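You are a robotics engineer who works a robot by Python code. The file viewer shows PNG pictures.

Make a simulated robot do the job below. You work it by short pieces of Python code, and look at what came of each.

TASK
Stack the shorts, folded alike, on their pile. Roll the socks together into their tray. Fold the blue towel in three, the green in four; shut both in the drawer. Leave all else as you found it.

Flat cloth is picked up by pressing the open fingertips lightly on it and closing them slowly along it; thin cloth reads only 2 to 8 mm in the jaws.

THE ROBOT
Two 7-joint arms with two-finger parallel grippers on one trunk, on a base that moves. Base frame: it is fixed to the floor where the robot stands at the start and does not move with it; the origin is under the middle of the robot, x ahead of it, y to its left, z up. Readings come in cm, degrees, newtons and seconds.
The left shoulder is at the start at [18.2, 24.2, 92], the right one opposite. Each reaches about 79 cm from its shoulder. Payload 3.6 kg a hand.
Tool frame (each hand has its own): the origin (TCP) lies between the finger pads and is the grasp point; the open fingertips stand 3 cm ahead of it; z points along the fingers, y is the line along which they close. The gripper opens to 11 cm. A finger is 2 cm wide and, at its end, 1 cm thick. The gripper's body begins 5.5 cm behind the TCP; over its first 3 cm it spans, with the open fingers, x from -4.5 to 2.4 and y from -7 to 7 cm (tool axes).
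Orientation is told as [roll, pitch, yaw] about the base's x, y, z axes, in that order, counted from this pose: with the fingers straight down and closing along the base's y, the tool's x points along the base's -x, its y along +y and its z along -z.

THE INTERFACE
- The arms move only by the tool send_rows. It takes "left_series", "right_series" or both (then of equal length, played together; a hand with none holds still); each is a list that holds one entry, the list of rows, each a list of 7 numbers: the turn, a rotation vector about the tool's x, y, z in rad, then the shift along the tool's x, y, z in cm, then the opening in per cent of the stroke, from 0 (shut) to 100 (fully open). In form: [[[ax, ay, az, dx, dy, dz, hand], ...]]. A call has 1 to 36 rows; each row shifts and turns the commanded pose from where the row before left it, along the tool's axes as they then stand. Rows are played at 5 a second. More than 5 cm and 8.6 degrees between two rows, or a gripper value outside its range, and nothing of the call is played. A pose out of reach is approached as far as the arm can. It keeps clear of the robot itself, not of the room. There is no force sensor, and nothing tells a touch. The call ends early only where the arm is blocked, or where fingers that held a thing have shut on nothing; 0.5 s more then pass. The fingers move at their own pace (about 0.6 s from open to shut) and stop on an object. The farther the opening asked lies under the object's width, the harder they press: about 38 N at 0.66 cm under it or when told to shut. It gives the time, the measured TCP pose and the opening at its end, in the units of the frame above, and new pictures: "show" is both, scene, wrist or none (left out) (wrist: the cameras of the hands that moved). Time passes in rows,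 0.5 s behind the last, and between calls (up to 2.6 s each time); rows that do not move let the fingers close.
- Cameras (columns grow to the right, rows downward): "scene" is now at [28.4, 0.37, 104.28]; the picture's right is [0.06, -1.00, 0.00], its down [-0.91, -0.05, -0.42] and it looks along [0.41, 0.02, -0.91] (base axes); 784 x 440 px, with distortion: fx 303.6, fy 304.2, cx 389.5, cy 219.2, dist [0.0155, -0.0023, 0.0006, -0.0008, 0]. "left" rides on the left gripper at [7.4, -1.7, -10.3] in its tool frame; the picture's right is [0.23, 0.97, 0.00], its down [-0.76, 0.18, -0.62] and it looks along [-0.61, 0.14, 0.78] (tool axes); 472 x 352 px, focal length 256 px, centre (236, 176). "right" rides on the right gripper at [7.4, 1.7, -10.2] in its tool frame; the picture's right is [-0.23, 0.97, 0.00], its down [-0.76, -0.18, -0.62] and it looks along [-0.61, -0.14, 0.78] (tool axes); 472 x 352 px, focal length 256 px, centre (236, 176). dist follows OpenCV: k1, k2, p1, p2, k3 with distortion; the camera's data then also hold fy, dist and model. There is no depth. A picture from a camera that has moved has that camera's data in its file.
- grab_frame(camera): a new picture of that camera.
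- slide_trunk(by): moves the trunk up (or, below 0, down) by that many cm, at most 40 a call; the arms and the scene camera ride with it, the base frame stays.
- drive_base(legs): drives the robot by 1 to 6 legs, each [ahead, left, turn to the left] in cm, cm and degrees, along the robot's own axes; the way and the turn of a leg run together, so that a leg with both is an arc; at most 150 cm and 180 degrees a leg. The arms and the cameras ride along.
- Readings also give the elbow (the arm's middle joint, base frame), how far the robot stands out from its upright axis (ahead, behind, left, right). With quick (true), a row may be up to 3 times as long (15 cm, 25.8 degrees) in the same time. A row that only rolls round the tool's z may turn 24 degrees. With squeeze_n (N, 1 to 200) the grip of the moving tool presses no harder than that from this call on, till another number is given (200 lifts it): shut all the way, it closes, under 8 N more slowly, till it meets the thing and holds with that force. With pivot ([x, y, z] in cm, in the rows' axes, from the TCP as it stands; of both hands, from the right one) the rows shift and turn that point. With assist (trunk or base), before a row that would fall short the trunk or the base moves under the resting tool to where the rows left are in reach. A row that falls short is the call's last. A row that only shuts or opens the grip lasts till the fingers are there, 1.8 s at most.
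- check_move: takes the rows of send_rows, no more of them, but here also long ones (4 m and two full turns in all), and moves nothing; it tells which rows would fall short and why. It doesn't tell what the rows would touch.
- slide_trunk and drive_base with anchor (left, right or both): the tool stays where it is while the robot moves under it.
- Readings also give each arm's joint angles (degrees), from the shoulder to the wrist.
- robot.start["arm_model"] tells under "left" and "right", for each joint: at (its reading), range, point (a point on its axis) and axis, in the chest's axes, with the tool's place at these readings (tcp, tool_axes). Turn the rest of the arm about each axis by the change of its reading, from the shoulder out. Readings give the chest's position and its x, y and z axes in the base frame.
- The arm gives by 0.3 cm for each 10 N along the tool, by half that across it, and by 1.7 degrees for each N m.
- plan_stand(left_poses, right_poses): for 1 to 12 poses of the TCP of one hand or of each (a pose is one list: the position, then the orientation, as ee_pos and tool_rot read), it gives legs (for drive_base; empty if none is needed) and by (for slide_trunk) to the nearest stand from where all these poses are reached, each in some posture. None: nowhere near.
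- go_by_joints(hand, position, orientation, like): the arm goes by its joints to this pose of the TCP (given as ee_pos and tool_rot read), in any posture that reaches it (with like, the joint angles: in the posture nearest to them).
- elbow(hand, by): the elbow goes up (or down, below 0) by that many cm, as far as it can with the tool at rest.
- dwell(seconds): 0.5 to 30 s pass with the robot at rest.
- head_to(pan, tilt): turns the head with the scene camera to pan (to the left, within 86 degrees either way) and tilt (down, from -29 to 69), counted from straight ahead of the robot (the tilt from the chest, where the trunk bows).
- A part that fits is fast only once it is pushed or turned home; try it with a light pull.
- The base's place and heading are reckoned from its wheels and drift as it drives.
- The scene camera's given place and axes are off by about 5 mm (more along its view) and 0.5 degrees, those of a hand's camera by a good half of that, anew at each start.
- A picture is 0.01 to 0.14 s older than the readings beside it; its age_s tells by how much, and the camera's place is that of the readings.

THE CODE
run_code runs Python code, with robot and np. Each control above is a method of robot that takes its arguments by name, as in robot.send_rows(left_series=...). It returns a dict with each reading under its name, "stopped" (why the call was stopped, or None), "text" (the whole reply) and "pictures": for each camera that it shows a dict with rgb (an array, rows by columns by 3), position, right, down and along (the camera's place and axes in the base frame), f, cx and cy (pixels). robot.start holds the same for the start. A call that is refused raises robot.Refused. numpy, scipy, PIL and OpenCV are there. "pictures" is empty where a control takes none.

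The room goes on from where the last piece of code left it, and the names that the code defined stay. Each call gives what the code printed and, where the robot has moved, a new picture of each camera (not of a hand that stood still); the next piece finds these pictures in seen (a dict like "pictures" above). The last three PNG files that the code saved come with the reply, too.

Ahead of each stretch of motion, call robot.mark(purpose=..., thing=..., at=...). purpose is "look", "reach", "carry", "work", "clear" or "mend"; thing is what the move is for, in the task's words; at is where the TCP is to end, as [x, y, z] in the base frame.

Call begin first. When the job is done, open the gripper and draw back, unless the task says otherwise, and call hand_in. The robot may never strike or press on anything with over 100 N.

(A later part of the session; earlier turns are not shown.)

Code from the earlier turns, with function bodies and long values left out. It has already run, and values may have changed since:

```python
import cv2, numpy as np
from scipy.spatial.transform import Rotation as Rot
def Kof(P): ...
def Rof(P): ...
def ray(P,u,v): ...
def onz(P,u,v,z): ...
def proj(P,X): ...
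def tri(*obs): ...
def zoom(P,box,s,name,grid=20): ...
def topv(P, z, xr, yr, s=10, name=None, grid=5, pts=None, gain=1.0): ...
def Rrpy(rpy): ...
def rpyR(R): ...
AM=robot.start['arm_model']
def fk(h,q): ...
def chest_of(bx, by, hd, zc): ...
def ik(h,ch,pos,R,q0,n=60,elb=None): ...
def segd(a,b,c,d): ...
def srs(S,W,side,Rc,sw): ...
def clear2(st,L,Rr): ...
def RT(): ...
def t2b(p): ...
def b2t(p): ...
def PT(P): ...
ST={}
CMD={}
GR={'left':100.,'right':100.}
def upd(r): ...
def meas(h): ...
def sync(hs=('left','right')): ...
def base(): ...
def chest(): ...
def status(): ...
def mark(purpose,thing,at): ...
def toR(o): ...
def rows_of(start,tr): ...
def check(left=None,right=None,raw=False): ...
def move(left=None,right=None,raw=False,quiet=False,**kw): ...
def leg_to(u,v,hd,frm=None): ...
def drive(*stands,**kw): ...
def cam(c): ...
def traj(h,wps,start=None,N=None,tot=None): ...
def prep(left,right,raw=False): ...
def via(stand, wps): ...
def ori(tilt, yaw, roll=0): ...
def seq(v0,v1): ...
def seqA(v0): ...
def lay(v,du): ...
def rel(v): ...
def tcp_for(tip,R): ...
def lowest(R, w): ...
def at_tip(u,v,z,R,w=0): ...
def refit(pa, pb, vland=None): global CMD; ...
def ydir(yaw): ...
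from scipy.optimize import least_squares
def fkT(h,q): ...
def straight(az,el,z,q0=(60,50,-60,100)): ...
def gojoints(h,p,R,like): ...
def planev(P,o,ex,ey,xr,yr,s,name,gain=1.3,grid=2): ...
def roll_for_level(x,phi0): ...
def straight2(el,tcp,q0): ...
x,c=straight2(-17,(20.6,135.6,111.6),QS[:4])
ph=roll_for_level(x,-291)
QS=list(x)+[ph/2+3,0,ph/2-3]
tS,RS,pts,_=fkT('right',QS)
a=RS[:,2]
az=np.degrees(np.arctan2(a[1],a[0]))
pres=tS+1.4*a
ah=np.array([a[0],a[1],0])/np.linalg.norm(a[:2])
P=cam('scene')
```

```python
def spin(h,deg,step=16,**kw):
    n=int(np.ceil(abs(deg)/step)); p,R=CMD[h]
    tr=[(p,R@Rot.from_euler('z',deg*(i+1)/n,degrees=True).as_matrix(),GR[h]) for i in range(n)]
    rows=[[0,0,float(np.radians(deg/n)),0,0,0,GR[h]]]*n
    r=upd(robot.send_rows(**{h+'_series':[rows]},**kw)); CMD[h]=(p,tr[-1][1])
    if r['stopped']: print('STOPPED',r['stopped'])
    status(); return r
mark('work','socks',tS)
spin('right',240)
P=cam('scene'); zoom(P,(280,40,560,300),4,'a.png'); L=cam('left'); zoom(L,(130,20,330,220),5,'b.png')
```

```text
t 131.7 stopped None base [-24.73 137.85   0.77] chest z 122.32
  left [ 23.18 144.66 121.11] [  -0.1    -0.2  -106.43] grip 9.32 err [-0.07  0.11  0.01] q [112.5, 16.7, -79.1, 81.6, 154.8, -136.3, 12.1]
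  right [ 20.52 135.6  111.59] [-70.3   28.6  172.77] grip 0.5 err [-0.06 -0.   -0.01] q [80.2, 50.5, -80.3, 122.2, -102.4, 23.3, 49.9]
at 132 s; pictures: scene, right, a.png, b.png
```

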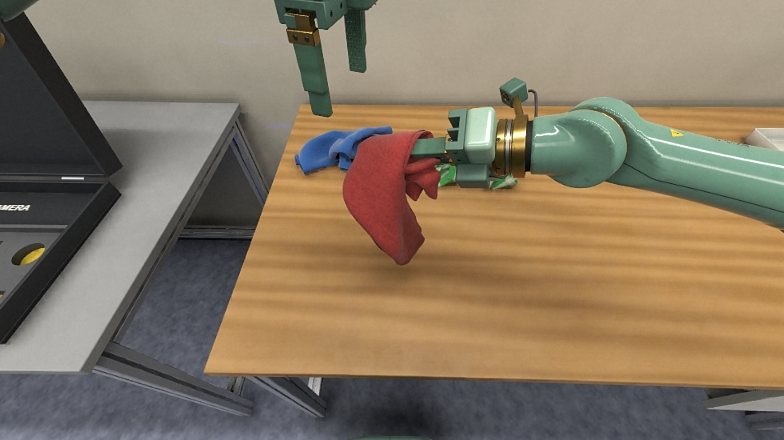

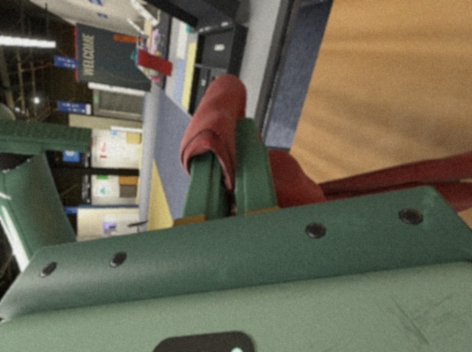

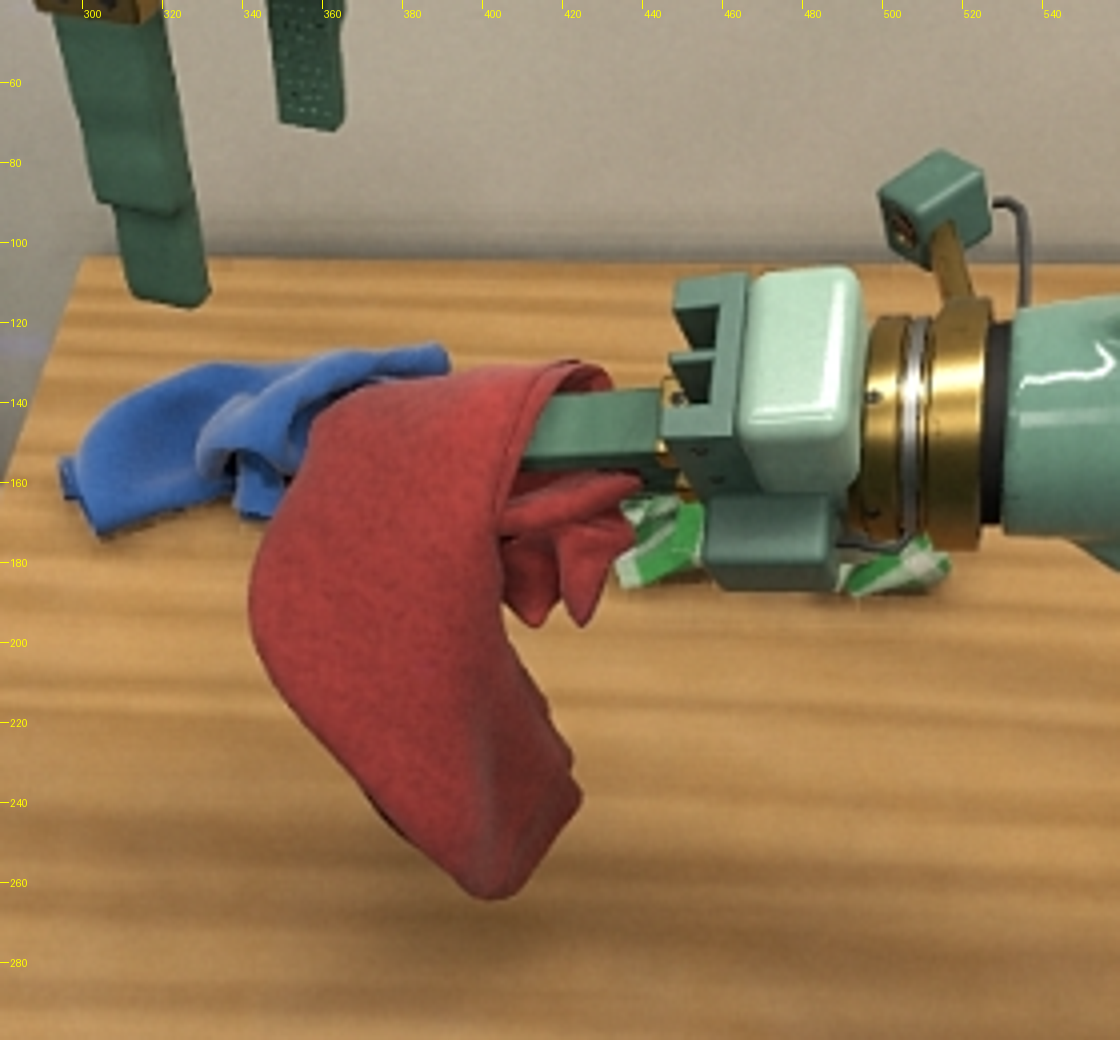

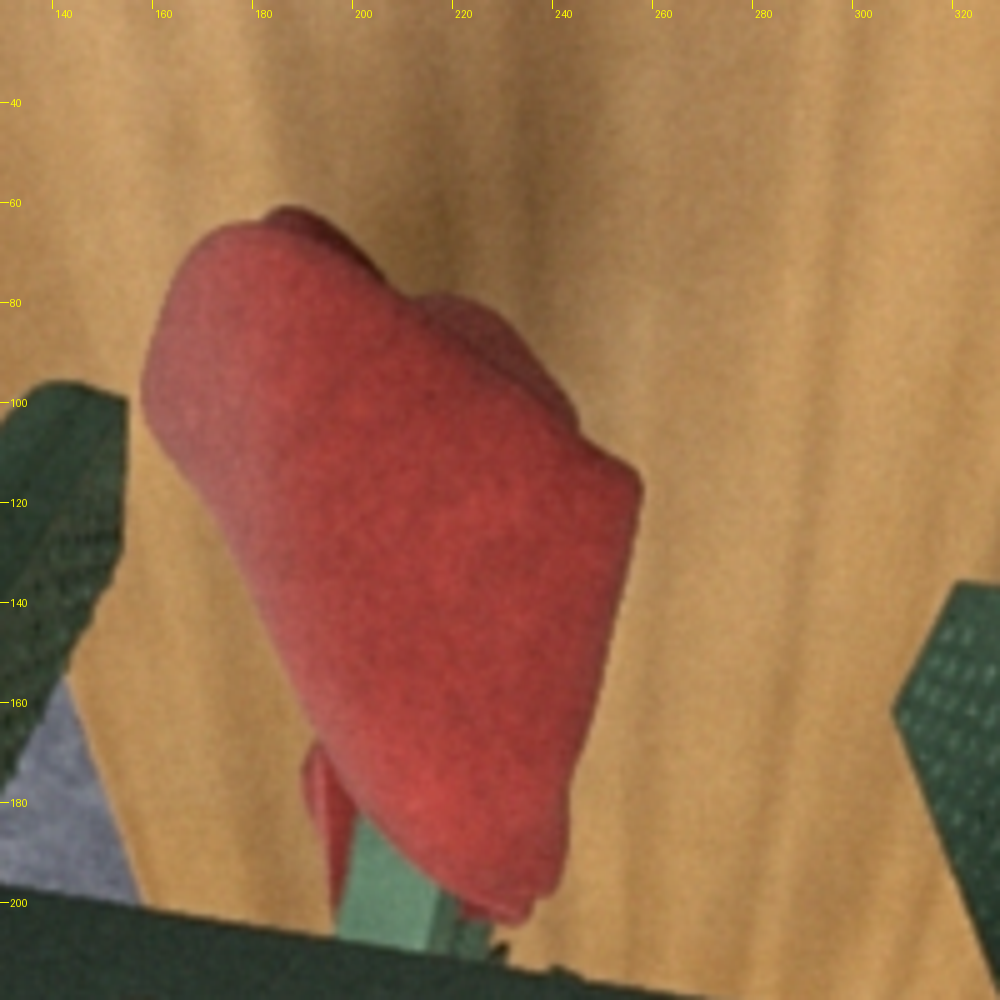

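```python
x,c=straight2(6,(20.6,135.6,113),(66,52,-77,123)); Q2=list(x)+[-85,0,162]
t2,R2_,pts,_=fkT('right',Q2); print(np.array(Q2),c,t2,R2_[:,2],pts[3])
mark('work','socks',t2)
r=gojoints('right',t2,R2_,Q2)
P=cam('scene'); zoom(P,(280,40,560,300),4,'a.png'); L=cam('left'); zoom(L,(130,20,330,220),5,'b.png')
```

```text
[ 59.    48.98 -67.94 122.32 -85.     0.   162.  ] 6.5293647346593825e-28 [ 20.58 135.6  113.01] [0.37 0.92 0.1 ] [  0.58  92.26 109.2 ]
t 135.2 stopped None base [-24.73 137.85   0.77] chest z 122.47
  left [ 23.16 144.66 121.11] [  -0.1    -0.3  -106.43] grip 9.32 err [-0.09  0.11  0.01] q [112.2, 16.7, -79.0, 81.7, 154.5, -136.2, 12.0]
  right [ 20.56 135.64 113.05] [117.8  -77.4  -48.73] grip 0.5 err [-0.02  0.03  0.04] q [74.7, 51.2, -86.7, 122.3, -83.9, -12.7, 172.4]
at 136 s; pictures: scene, right, a.png, b.png
```

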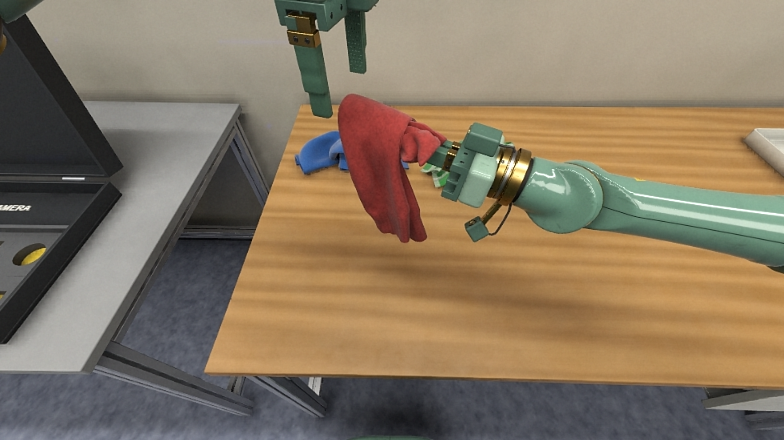

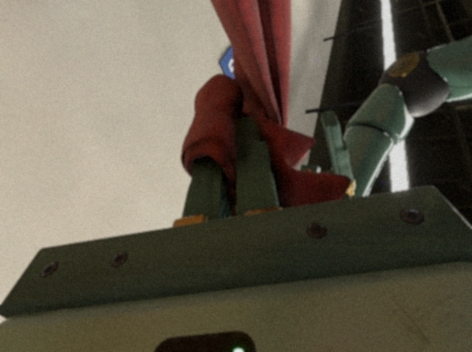

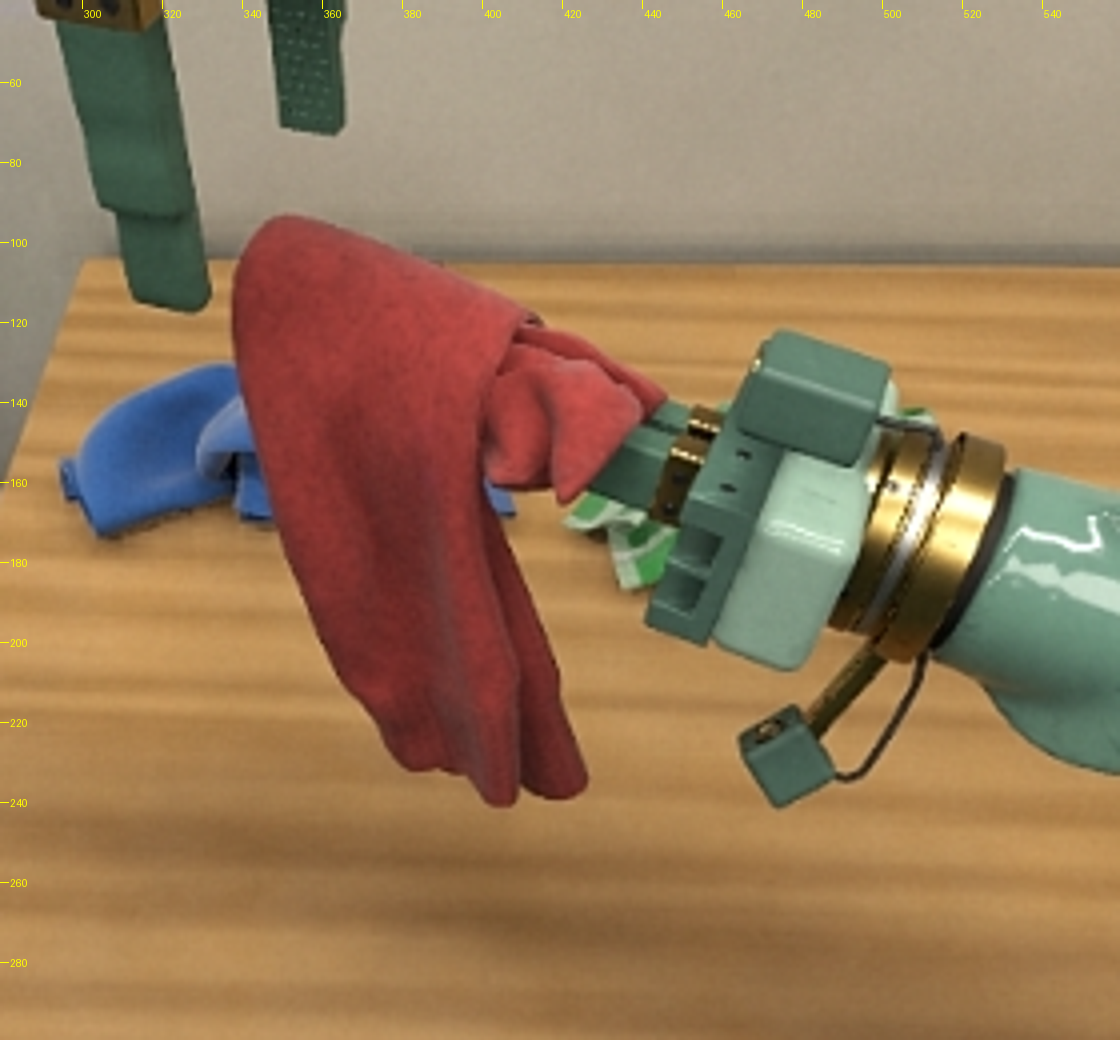

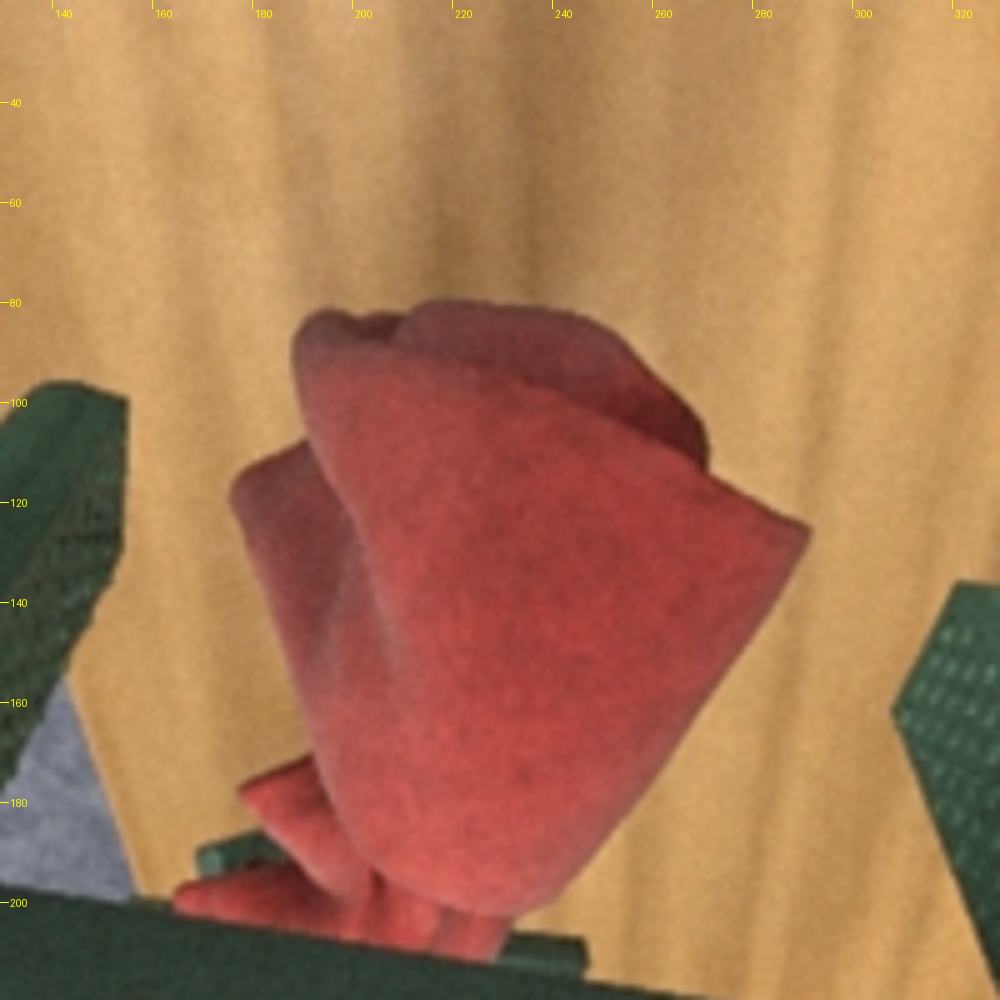

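```python
x,c=straight2(22,(20.6,135.6,117),(59,49,-68,122)); 
t3,R3_,pts,_=fkT('right',list(x)+[0,0,77]); print(x,t3,R3_[:,2],pts[3])
p,R=CMD['right']
def wind_tr(p0,R0_,p1,a1,deg,n,nt):
    ax=np.cross(R0_[:,2],a1); ang=np.arcsin(np.linalg.norm(ax)); ax=ax/(np.linalg.norm(ax)+1e-9); tr=[]
    for i in range(1,n+1):
        s=min(1,i/nt); tr.append((p0+(p1-p0)*s,Rot.from_rotvec(ax*ang*s).as_matrix()@R0_@Rot.from_euler('z',deg*i/n,degrees=True).as_matrix(),0))
    return tr
tr=wind_tr(p,R,t3,R3_[:,2],240,32,8)
check(right=tr,raw=True);
```

```text
[ 37.74  36.55 -45.71 123.32] [ 20.59 135.61 117.  ] [0.44 0.82 0.37] [ -2.75  97.06 100.79]
right rows 32 max step 0.5 max turn 7.8
every row is in reach
at 137 s; pictures: scene
```

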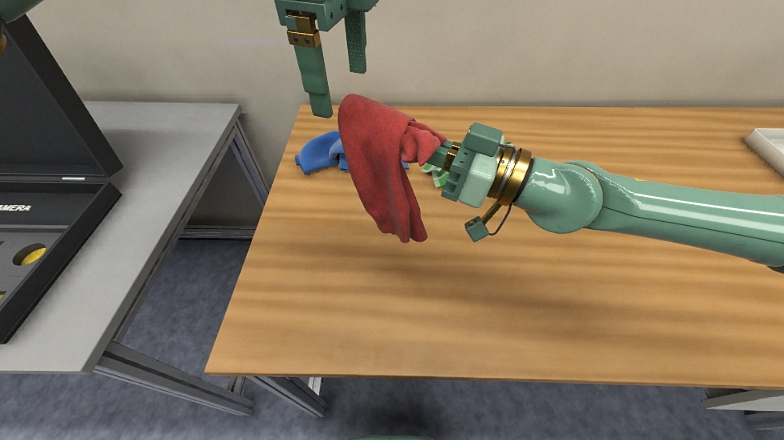

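```python
t3=np.array([20.6,135.6,114.]); a3=R3_[:,2]
tr=wind_tr(p,R,t3,a3,120,17,6)
pl,Rl=CMD['left']; trl=traj('left',[(6,pl+7*ah+[0,0,1])])
mark('work','socks',t3)
move(left=trl,right=tr,raw=True)
P=cam('scene'); zoom(P,(280,40,560,300),4,'a.png'); L=cam('left'); zoom(L,(130,50,330,250),5,'b.png')
```

```text
t 140.4 stopped None base [-24.73 137.85   0.77] chest z 122.41
  left [ 25.17 151.42 122.09] [  -0.1    -0.3  -106.53] grip 9.32 err [-0.1   0.16 -0.01] q [114.6, 25.0, -81.9, 81.0, 156.5, -137.4, 3.8]
  right [ 20.55 135.62 114.02] [118.8   39.    -9.43] grip 0.5 err [-0.05  0.02  0.02] q [34.6, 36.5, -46.9, 121.0, 21.5, 4.9, 157.0]
at 141 s; pictures: scene, right, left, a.png, b.png
```

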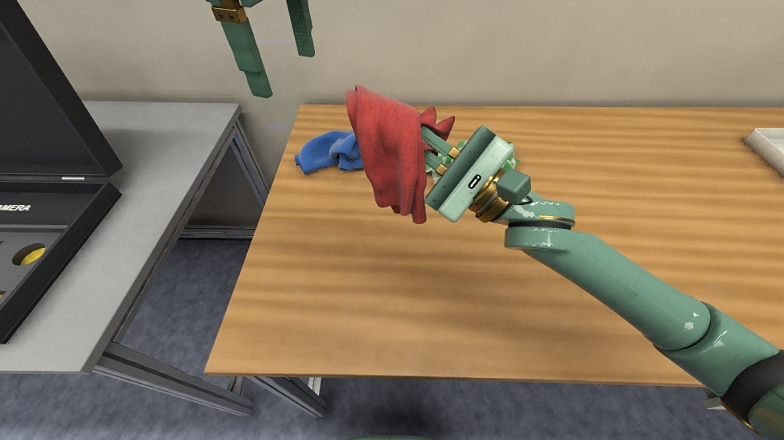

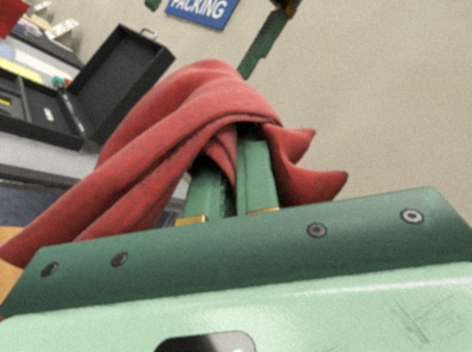

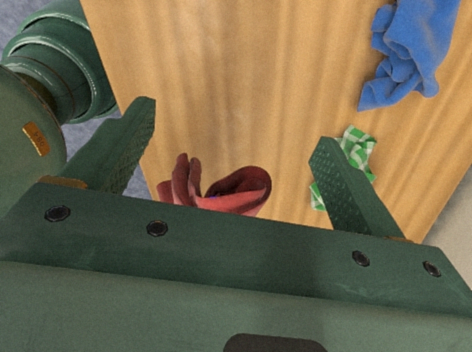

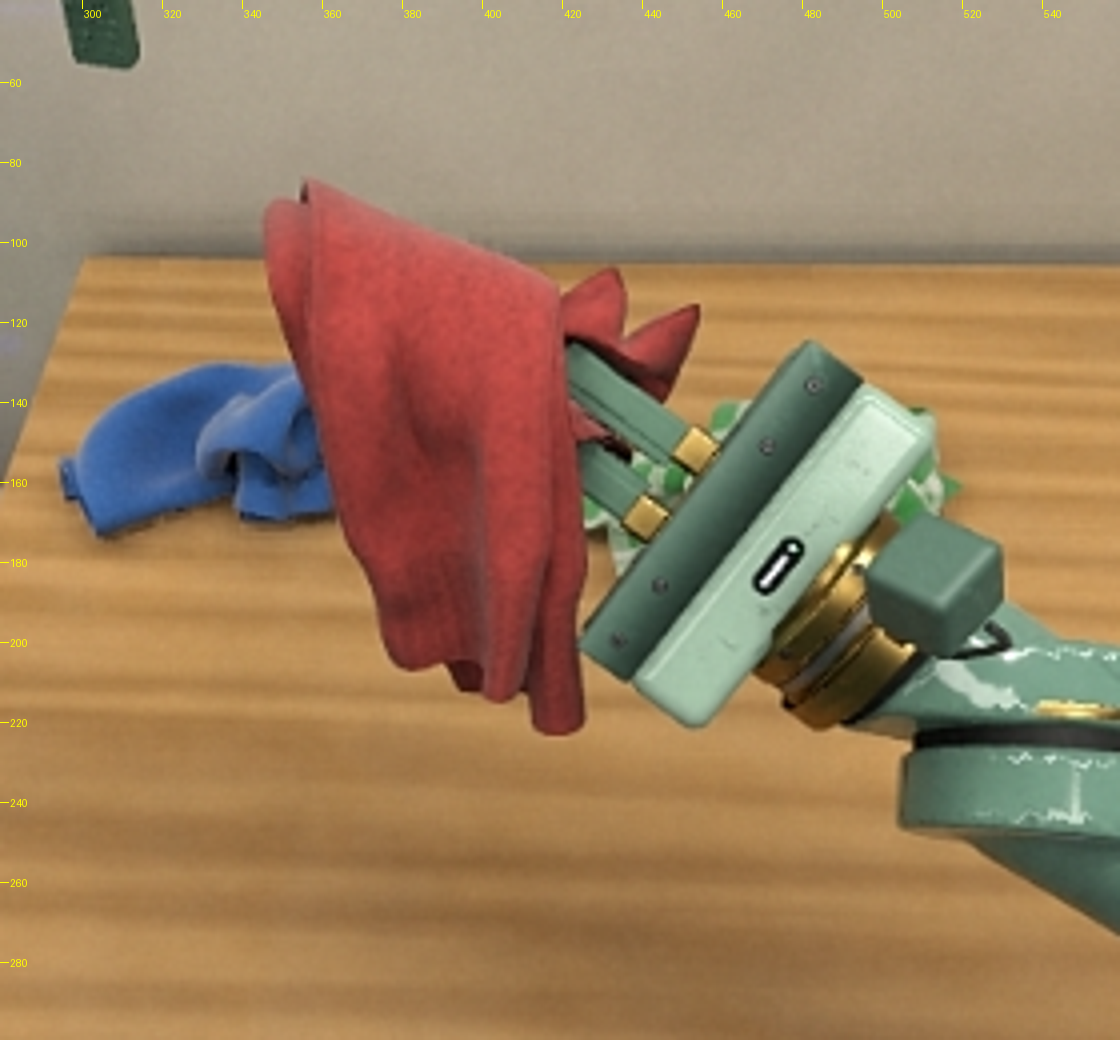

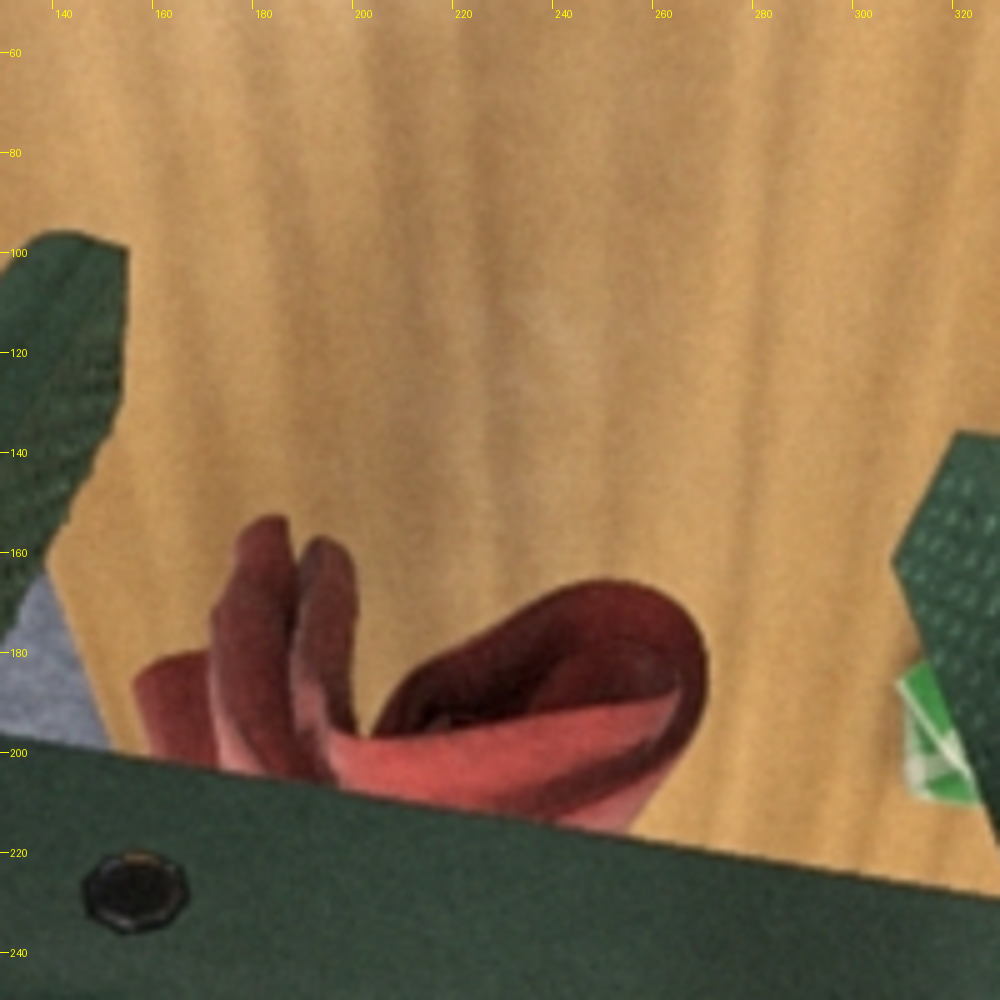

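```python
p,R=CMD['right']
x,c=straight2(17,p,(40,38,-48,122)); t4,R4_,pts,_=fkT('right',list(x)+[0,0,0]); print(x,R4_[:,2],pts[3])
for dg in (150,145,140,135):
    tr=wind_tr(p,R,p,R4_[:,2],dg,20,8); r=check(right=tr,raw=True)
    if 'every row' in r['text']: break
print(dg)
if 'every row' in r['text']:
    move(right=tr,raw=True)
    P=cam('scene'); zoom(P,(280,40,560,300),4,'a.png'); L=cam('left'); zoom(L,(130,50,330,250),5,'b.png')
```

```text
[ 38.94  39.82 -49.75 122.58] [0.44 0.85 0.29] [ -2.86  95.69 101.74]
right rows 20 max step 0.0 max turn 7.5
every row is in reach
150
t 146.6 stopped None base [-24.73 137.85   0.77] chest z 122.44
  left [ 25.18 151.41 122.08] [  -0.1    -0.3  -106.53] grip 9.32 err [-0.09  0.15 -0.02] q [114.6, 25.0, -81.9, 81.0, 156.5, -137.4, 3.8]
  right [ 20.65 135.63 114.04] [-107.3   -12.1   156.07] grip 0.54 err [0.05 0.03 0.04] q [39.1, 39.9, -50.0, 122.7, 160.6, 0.4, 174.4]
at 147 s; pictures: scene, right, a.png, b.png
```

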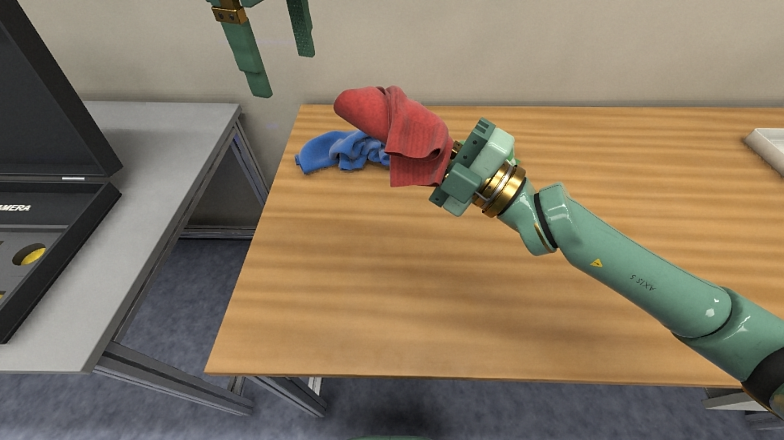

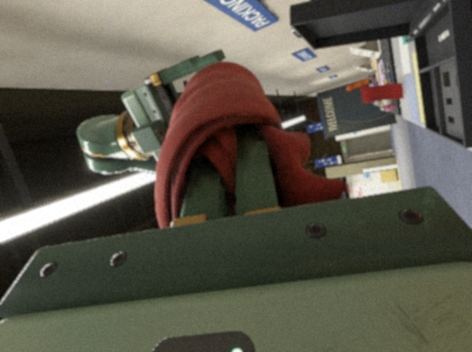

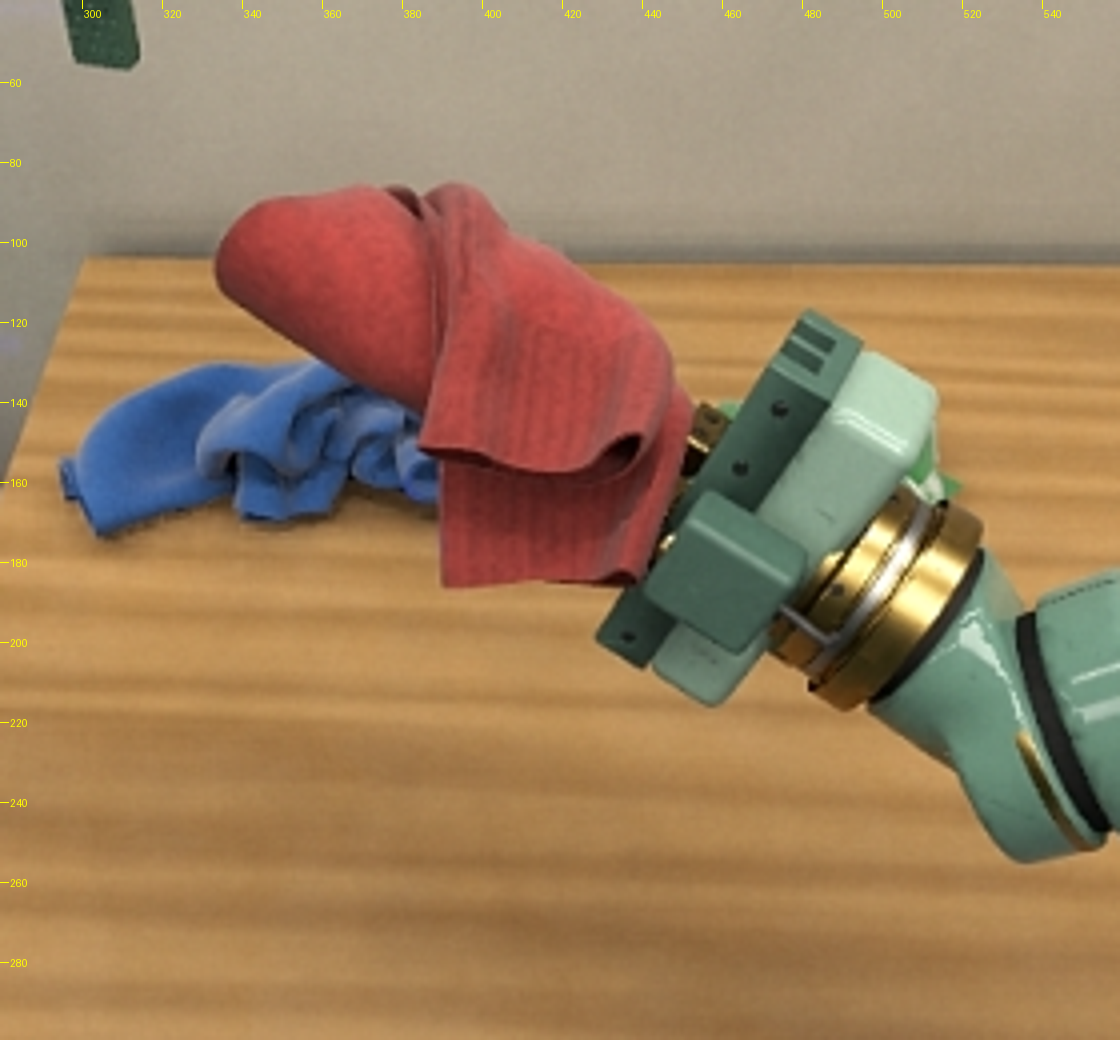

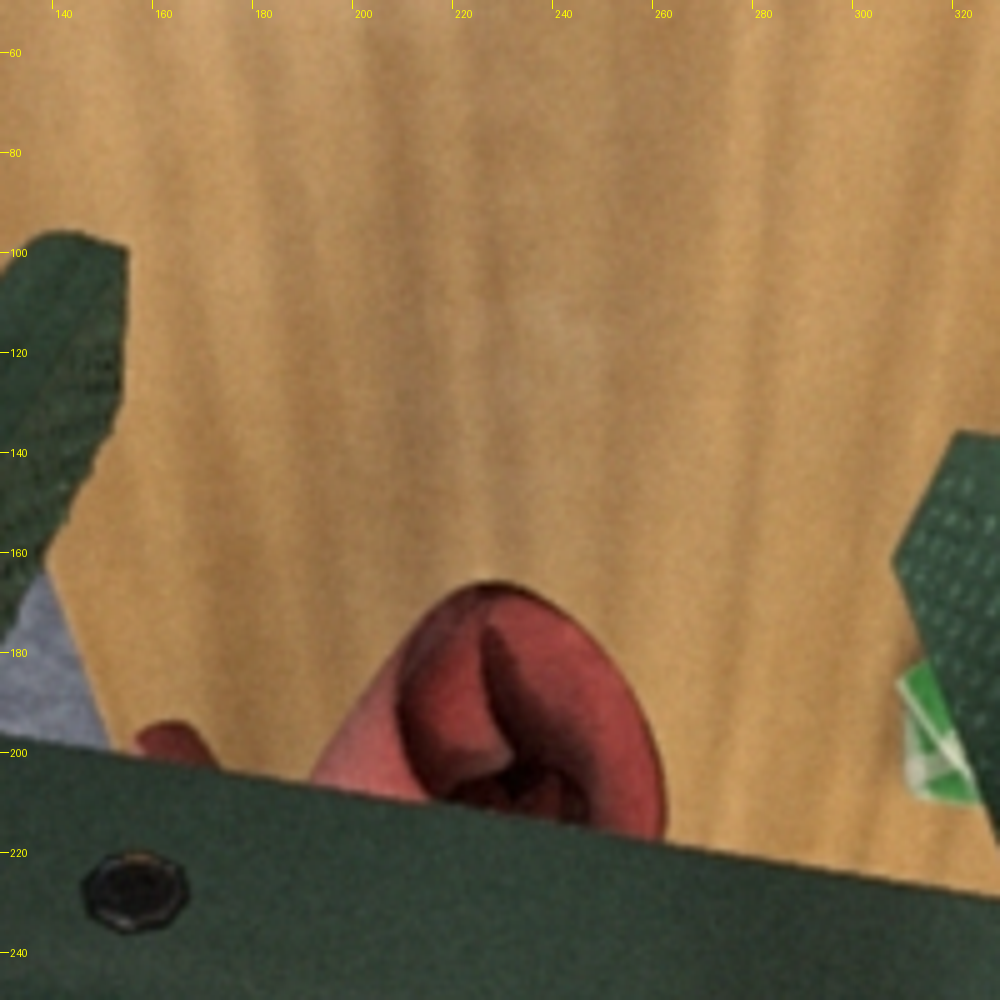

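```python
p,R=meas('right'); a=R[:,2]; tip=p+3*a
view=tip-P['position']; ey=np.cross(a,view); ey/=np.linalg.norm(ey); ey*=np.sign(ey[2])
planev(P,tip,-a,ey,(-12,14),(-12,8),36,'a.png',grid=1)
```

```text
at 147 s; pictures: a.png
```

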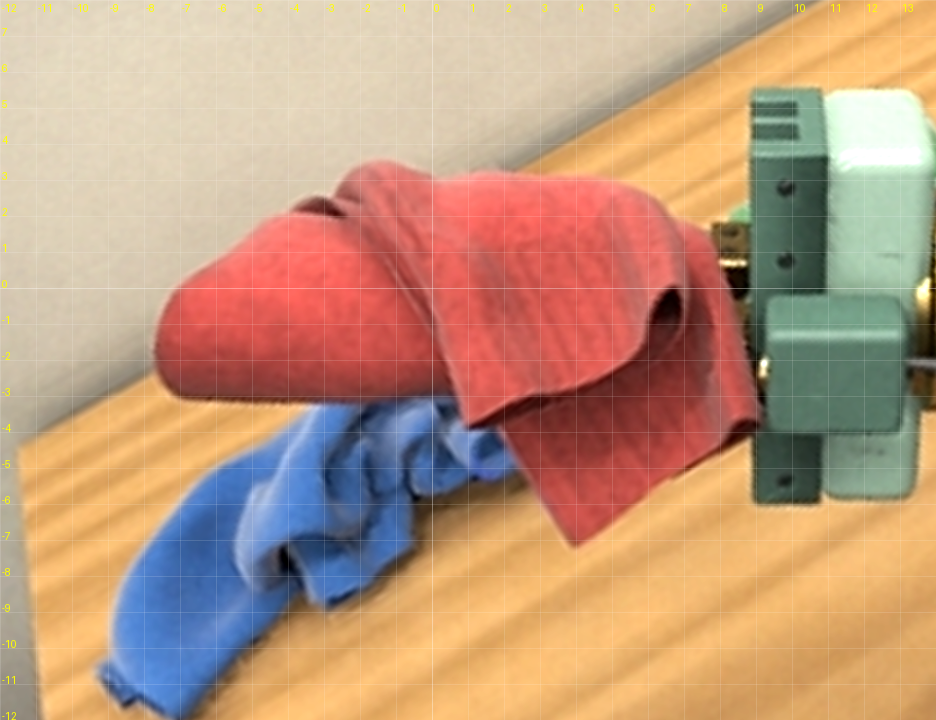

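```python
QX=list(x)
def wind(deg,el1=None,p1=None,nt=None,step=8.0,dry=False,left=None):
    global QX
    p0,R0_=CMD['right']; el0=np.degrees(np.arcsin(R0_[2,2]))
    if el1 is None and p1 is None:
        n=int(np.ceil(abs(deg)/20)); rows=[[0,0,float(np.radians(deg/n)),0,0,0,0]]*n
        t=robot.check_move(right_series=[rows])['text']; print(t)
        if 'every row' in t and not dry: spin('right',deg,20)
        return
    el1=el0 if el1 is None else el1; p1=p0 if p1 is None else np.array(p1,float)
    n=max(int(np.ceil(abs(deg)/(step*0.92))),nt or 4); nt=nt or n; tr=[]; R=R0_; xq=QX
    for i in range(1,n+1):
        s=min(1,i/nt); pp=p0+(p1-p0)*s; xq,c=straight2(el0+(el1-el0)*s,pp,xq); a1=fkT('right',list(xq)+[0,0,0])[1][:,2]
        ax=np.cross(R[:,2],a1); R=Rot.from_rotvec(ax).as_matrix()@R@Rot.from_euler('z',deg/n,degrees=True).as_matrix(); tr.append((pp,R,0))
    r=check(right=tr,raw=True)
    if 'every row' in r['text'] and not dry:
        move(right=tr,left=traj('left',left) if left else None,raw=True); QX=list(xq)
def lookroll(name='a.png',yr=(-30,8),s=22):
    P=cam('scene'); p,R=meas('right'); a=R[:,2]; tip=p+3*a
    ey=np.array([0,0,1.])-a*a[2]; ey/=np.linalg.norm(ey)
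    planev(P,tip,-a,ey,(-16,18),yr,s,name,grid=2); return P
mark('mend','socks',CMD['right'][0])
wind(-600)
P=lookroll()
```

```text
every row is in reach
t 153.3 stopped None base [-24.73 137.85   0.77] chest z 122.36
  left [ 25.17 151.41 122.09] [   0.     -0.3  -106.53] grip 9.32 err [-0.1   0.15 -0.01] q [114.7, 25.0, -81.9, 80.9, 156.6, -137.4, 3.9]
  right [ 20.61 135.61 114.03] [114.2  -44.7  -45.13] grip 0.5 err [0.01 0.01 0.03] q [38.9, 39.8, -49.5, 122.9, -138.6, 0.4, -126.6]
at 154 s; pictures: scene, right, a.png
```

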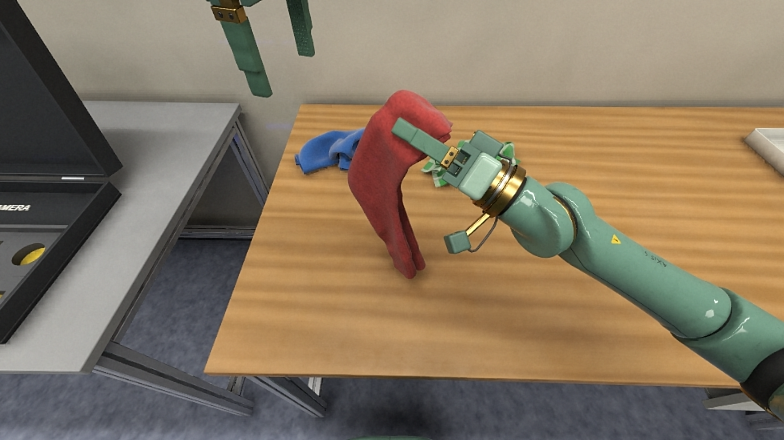

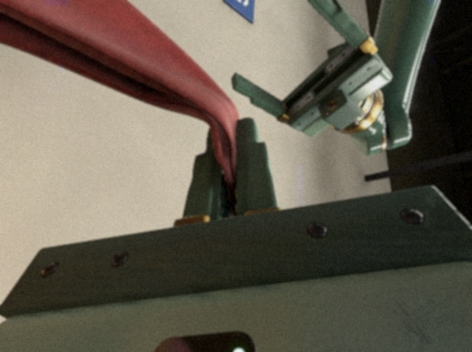

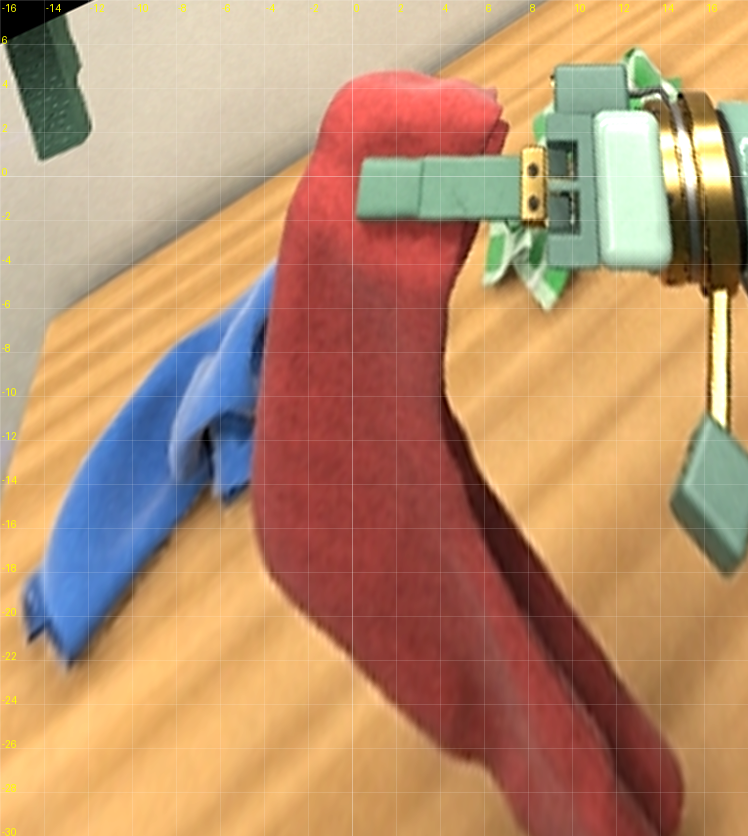

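```python
mark('work','socks',CMD['right'][0])
wind(220)
P=lookroll()
```

```text
every row is in reach
t 156.4 stopped None base [-24.73 137.85   0.77] chest z 122.4
  left [ 25.15 151.42 122.1 ] [   0.     -0.3  -106.53] grip 9.32 err [-0.12  0.16 -0.  ] q [114.7, 25.0, -81.9, 81.0, 156.6, -137.4, 3.8]
  right [ 20.56 135.62 114.  ] [-107.      7.1   150.27] grip 0.5 err [-0.04  0.02 -0.  ] q [20.2, 16.9, -22.4, 122.9, -106.8, 35.2, 29.3]
at 157 s; pictures: scene, right, a.png
```

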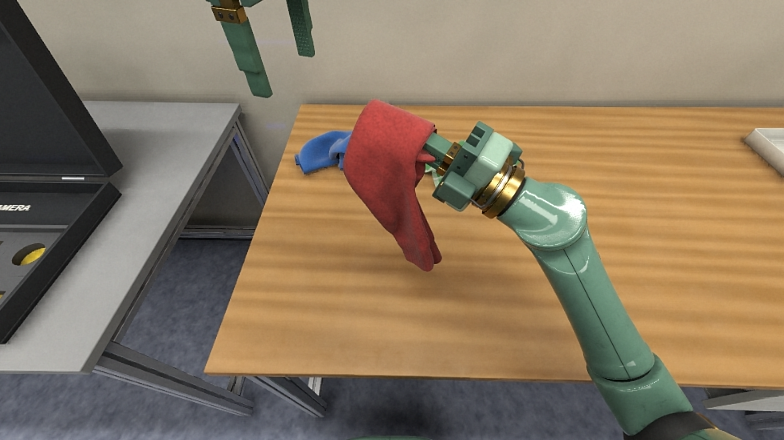

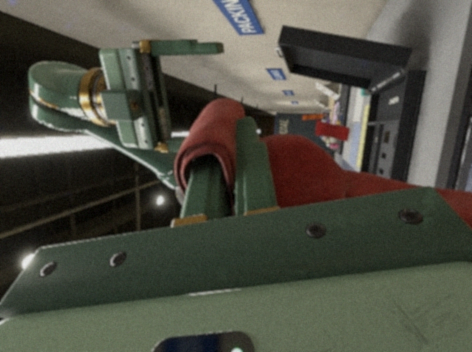

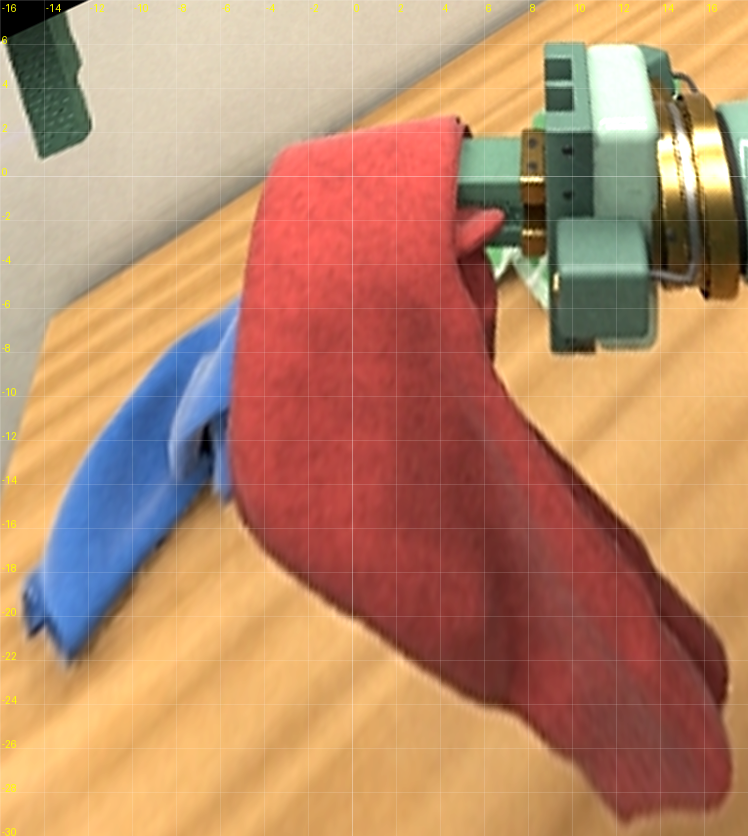

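```python
wind(120,el1=-20,p1=[20.6,135.6,110],nt=14,step=7.6)
P=lookroll()
```

```text
right rows 18 max step 0.29 max turn 7.4
every row is in reach
t 163.6 stopped None base [-24.73 137.85   0.77] chest z 122.38
  left [ 25.17 151.42 122.09] [   0.     -0.3  -106.53] grip 9.32 err [-0.1   0.16 -0.01] q [114.7, 25.0, -81.9, 81.0, 156.6, -137.4, 3.9]
  right [ 20.58 135.58 110.  ] [ 45.4  -60.7   24.37] grip 0.5 err [-0.02 -0.02 -0.  ] q [34.3, 15.8, -19.2, 121.1, -138.3, 89.3, 152.8]
at 164 s; pictures: scene, right, a.png
```

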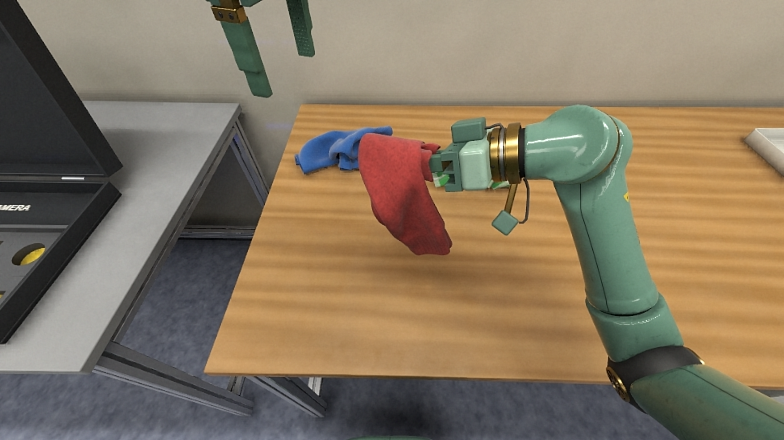

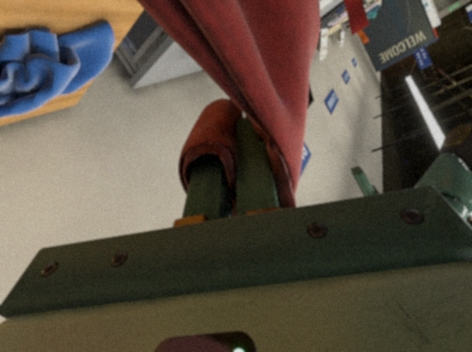

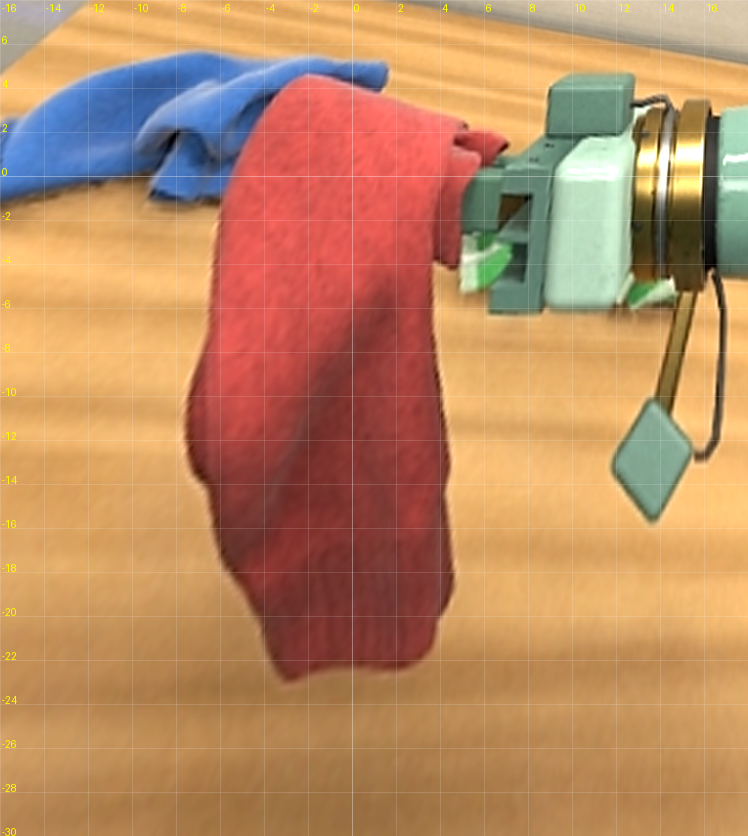

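```python
for dg in (60,120,200,240):
    n=int(np.ceil(dg/8)); print(dg,robot.check_move(right_series=[[[0,0,float(np.radians(dg/n)),0,0,0,0]]*n])['text'])
p,R=CMD['right']; x,c=straight2(-20,p,QX); t,Rs,pts,_=fkT('right',list(x)+[0,0,0]); ph=np.degrees(Rot.from_matrix(Rs.T@R).as_rotvec()); print(x,ph,pts[3],b2t(ST['right_elbow']))
# self-motion family
q=np.array(ST['right_joint angles'],float); ch=chest(); rg=np.array(AM['right']['range'])
for i in range(60):
    t,Rn,pts,axs=fkT('right',q); J=np.vstack([np.cross(axs,t-pts).T,20*axs.T]); nv=np.linalg.svd(J)[2][-1]
    if i==0: nv*=np.sign(nv[2])*-1
    else: nv*=np.sign(nv@prev)
    prev=nv; e=np.r_[p-t,20*Rot.from_matrix(R@Rn.T).as_rotvec()]
    q=q+np.degrees(np.linalg.pinv(J)@e)+nv*4
    if i%5==0: print(q.round(0),pts[3].round(0))
```

```text
60 right hand would fall short: row 7, 8 (row 7: joint 5, 7 at its end (1 is at the shoulder); short by 0.1 cm and 6.0 degrees; another posture of the arm reaches the last pose; with assist the robot looks for a place from which the rows are in reach)
120 right hand would fall short: row 7, 8, 9, 10, 11, 12, 13, 14, 15 (row 7: joint 5, 7 at its end (1 is at the shoulder); short by 0.1 cm and 7.0 degrees; another posture of the arm reaches the last pose; with assist the robot looks for a place from which the rows are in reach)
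200 right hand would fall short: row 7, 8, 9, 10, 11, 12, 13, 14, 15, 16, 17, 18, 19, 20, 21, 22, 23, 24, 25 (row 7: joint 5, 7 at its end (1 is at the shoulder); short by 0.1 cm and 7.0 degrees; another posture of the arm reaches the last pose; with assist the robot looks for a place from which the rows are in reach)
240 right hand would fall short: row 7, 8, 9, 10, 11, 12, 13, 14, 15, 16, 17, 18, 19, 20, 21, 22, 23, 24, 25, 26, 27, 28, 29, 30 (row 7: joint 5, 7 at its end (1 is at the shoulder); short by 0.1 cm and 7.0 degrees; another posture of the arm reaches the last pose; with assist the robot looks for a place from which the rows are in reach)
[ 110.36   46.31 -117.74  120.93] [  0.01   0.01 110.91] [  5.11  93.35 126.39] [ -1.68 106.49  96.6 ]
[  35.   17.  -21.  121. -137.   87.  154.] [ -2. 106.  97.]
[  39.   26.  -28.  121. -129.   75.  162.] [ -1. 102.  99.]
[  45.   33.  -37.  121. -122.   64.  169.] [  0.  99. 102.]
[  52.   40.  -47.  121. -116.   53.  175.] [  1.  96. 105.]
[  61.   45.  -58.  121. -110.   42.  181.] [  2.  94. 109.]
[  71.   48.  -71.  121. -105.   33.  185.] [  3.  93. 112.]
[  82.   50.  -84.  121. -101.   24.  190.] [  4.  92. 116.]
[ 93.  50. -97. 121. -97.  15. 194.] [  4.  92. 120.]
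[ 104.   48. -109.  121.  -93.    6.  198.] [  5.  92. 123.]
[ 109.   47. -117.  121.  -85.    1.  195.] [  5.  93. 127.]
[ 110.   46. -118.  121.  -71.    0.  182.] [  5.  93. 126.]
[ 110.   46. -118.  121.  -57.    0.  168.] [  5.  93. 126.]
at 164 s; pictures: scene
```

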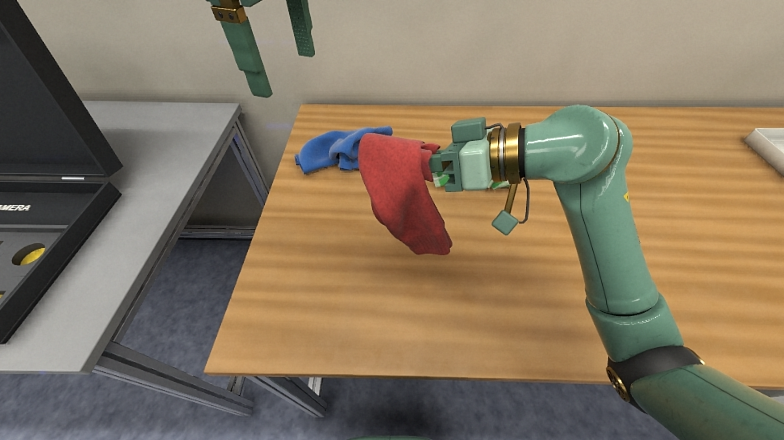

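```python
q0=np.array(ST['right_joint angles'],float)
for q5,q7 in [(-55,166),(-80,166),(-95,166)]:
    q1=np.array(list(x)+[q5,0,q7]); print(q5,q7)
    for s_ in np.linspace(0,1,6):
        t,Rn,pts,_=fkT('right',q0+(q1-q0)*s_); print('  ',t,Rn[:,2],np.degrees(Rot.from_matrix(R.T@Rn).as_rotvec()).round(0))
```

```text
-55 166
   [ 20.54 135.52 110.02] [ 0.27  0.9  -0.34] [0. 0. 0.]
   [ 15.83 142.34 114.11] [ 0.07  0.95 -0.3 ] [-12.   1. -15.]
   [ 11.77 145.35 114.12] [-0.09  0.95 -0.31] [-20.   4. -20.]
   [ 11.04 145.04 112.28] [-0.12  0.93 -0.34] [-21.   6. -17.]
   [ 14.31 141.93 110.54] [-0.    0.94 -0.35] [-14.   6.  -9.]
   [ 20.58 135.61 110.  ] [ 0.27  0.9  -0.34] [-0.  0.  0.]
-80 166
   [ 20.54 135.52 110.02] [ 0.27  0.9  -0.34] [0. 0. 0.]
   [ 17.22 142.08 113.78] [ 0.14  0.94 -0.31] [ -8.   0. -17.]
   [ 14.11 145.25 113.66] [ 0.04  0.94 -0.34] [-13.   2. -27.]
   [ 13.5  144.96 111.66] [ 0.01  0.93 -0.37] [-14.   4. -30.]
   [ 15.95 141.63 109.99] [ 0.08  0.92 -0.38] [-10.   4. -29.]
   [ 20.58 135.61 110.  ] [ 0.27  0.9  -0.34] [ -0.   0. -25.]
-95 166
   [ 20.54 135.52 110.02] [ 0.27  0.9  -0.34] [0. 0. 0.]
   [ 18.05 141.88 113.63] [ 0.18  0.93 -0.32] [ -5.  -0. -19.]
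   [ 15.52 145.1  113.56] [ 0.11  0.93 -0.34] [ -9.   1. -31.]
   [ 15.03 144.85 111.61] [ 0.09  0.92 -0.37] [-10.   3. -38.]
   [ 17.   141.49 109.94] [ 0.14  0.91 -0.38] [ -7.   3. -40.]
   [ 20.58 135.61 110.  ] [ 0.27  0.9  -0.34] [ -0.   0. -40.]
at 164 s; pictures: none, as the robot has not moved
```

```python
Q3=list(x)+[-40,0,155]; t5,R5,_,_=fkT('right',Q3)
mark('work','socks',t5)
r=gojoints('right',t5,R5,Q3)
P=lookroll()
for dg in (120,200,215):
    n=int(np.ceil(dg/16)); print(dg,robot.check_move(right_series=[[[0,0,float(np.radians(dg/n)),0,0,0,0]]*n])['text'])
```

```text
t 167.5 stopped None base [-24.73 137.85   0.77] chest z 122.41
  left [ 25.17 151.44 122.08] [  -0.1    -0.3  -106.43] grip 9.32 err [-0.1   0.18 -0.02] q [114.6, 25.0, -81.9, 81.0, 156.6, -137.4, 3.9]
  right [ 20.57 135.63 109.96] [ 49.9  -57.8   18.97] grip 0.5 err [-0.01  0.03 -0.04] q [110.7, 46.2, -118.2, 121.2, -35.1, -0.5, 150.4]
120 every row is in reach
200 every row is in reach
215 every row is in reach
at 168 s; pictures: scene, right, a.png
```

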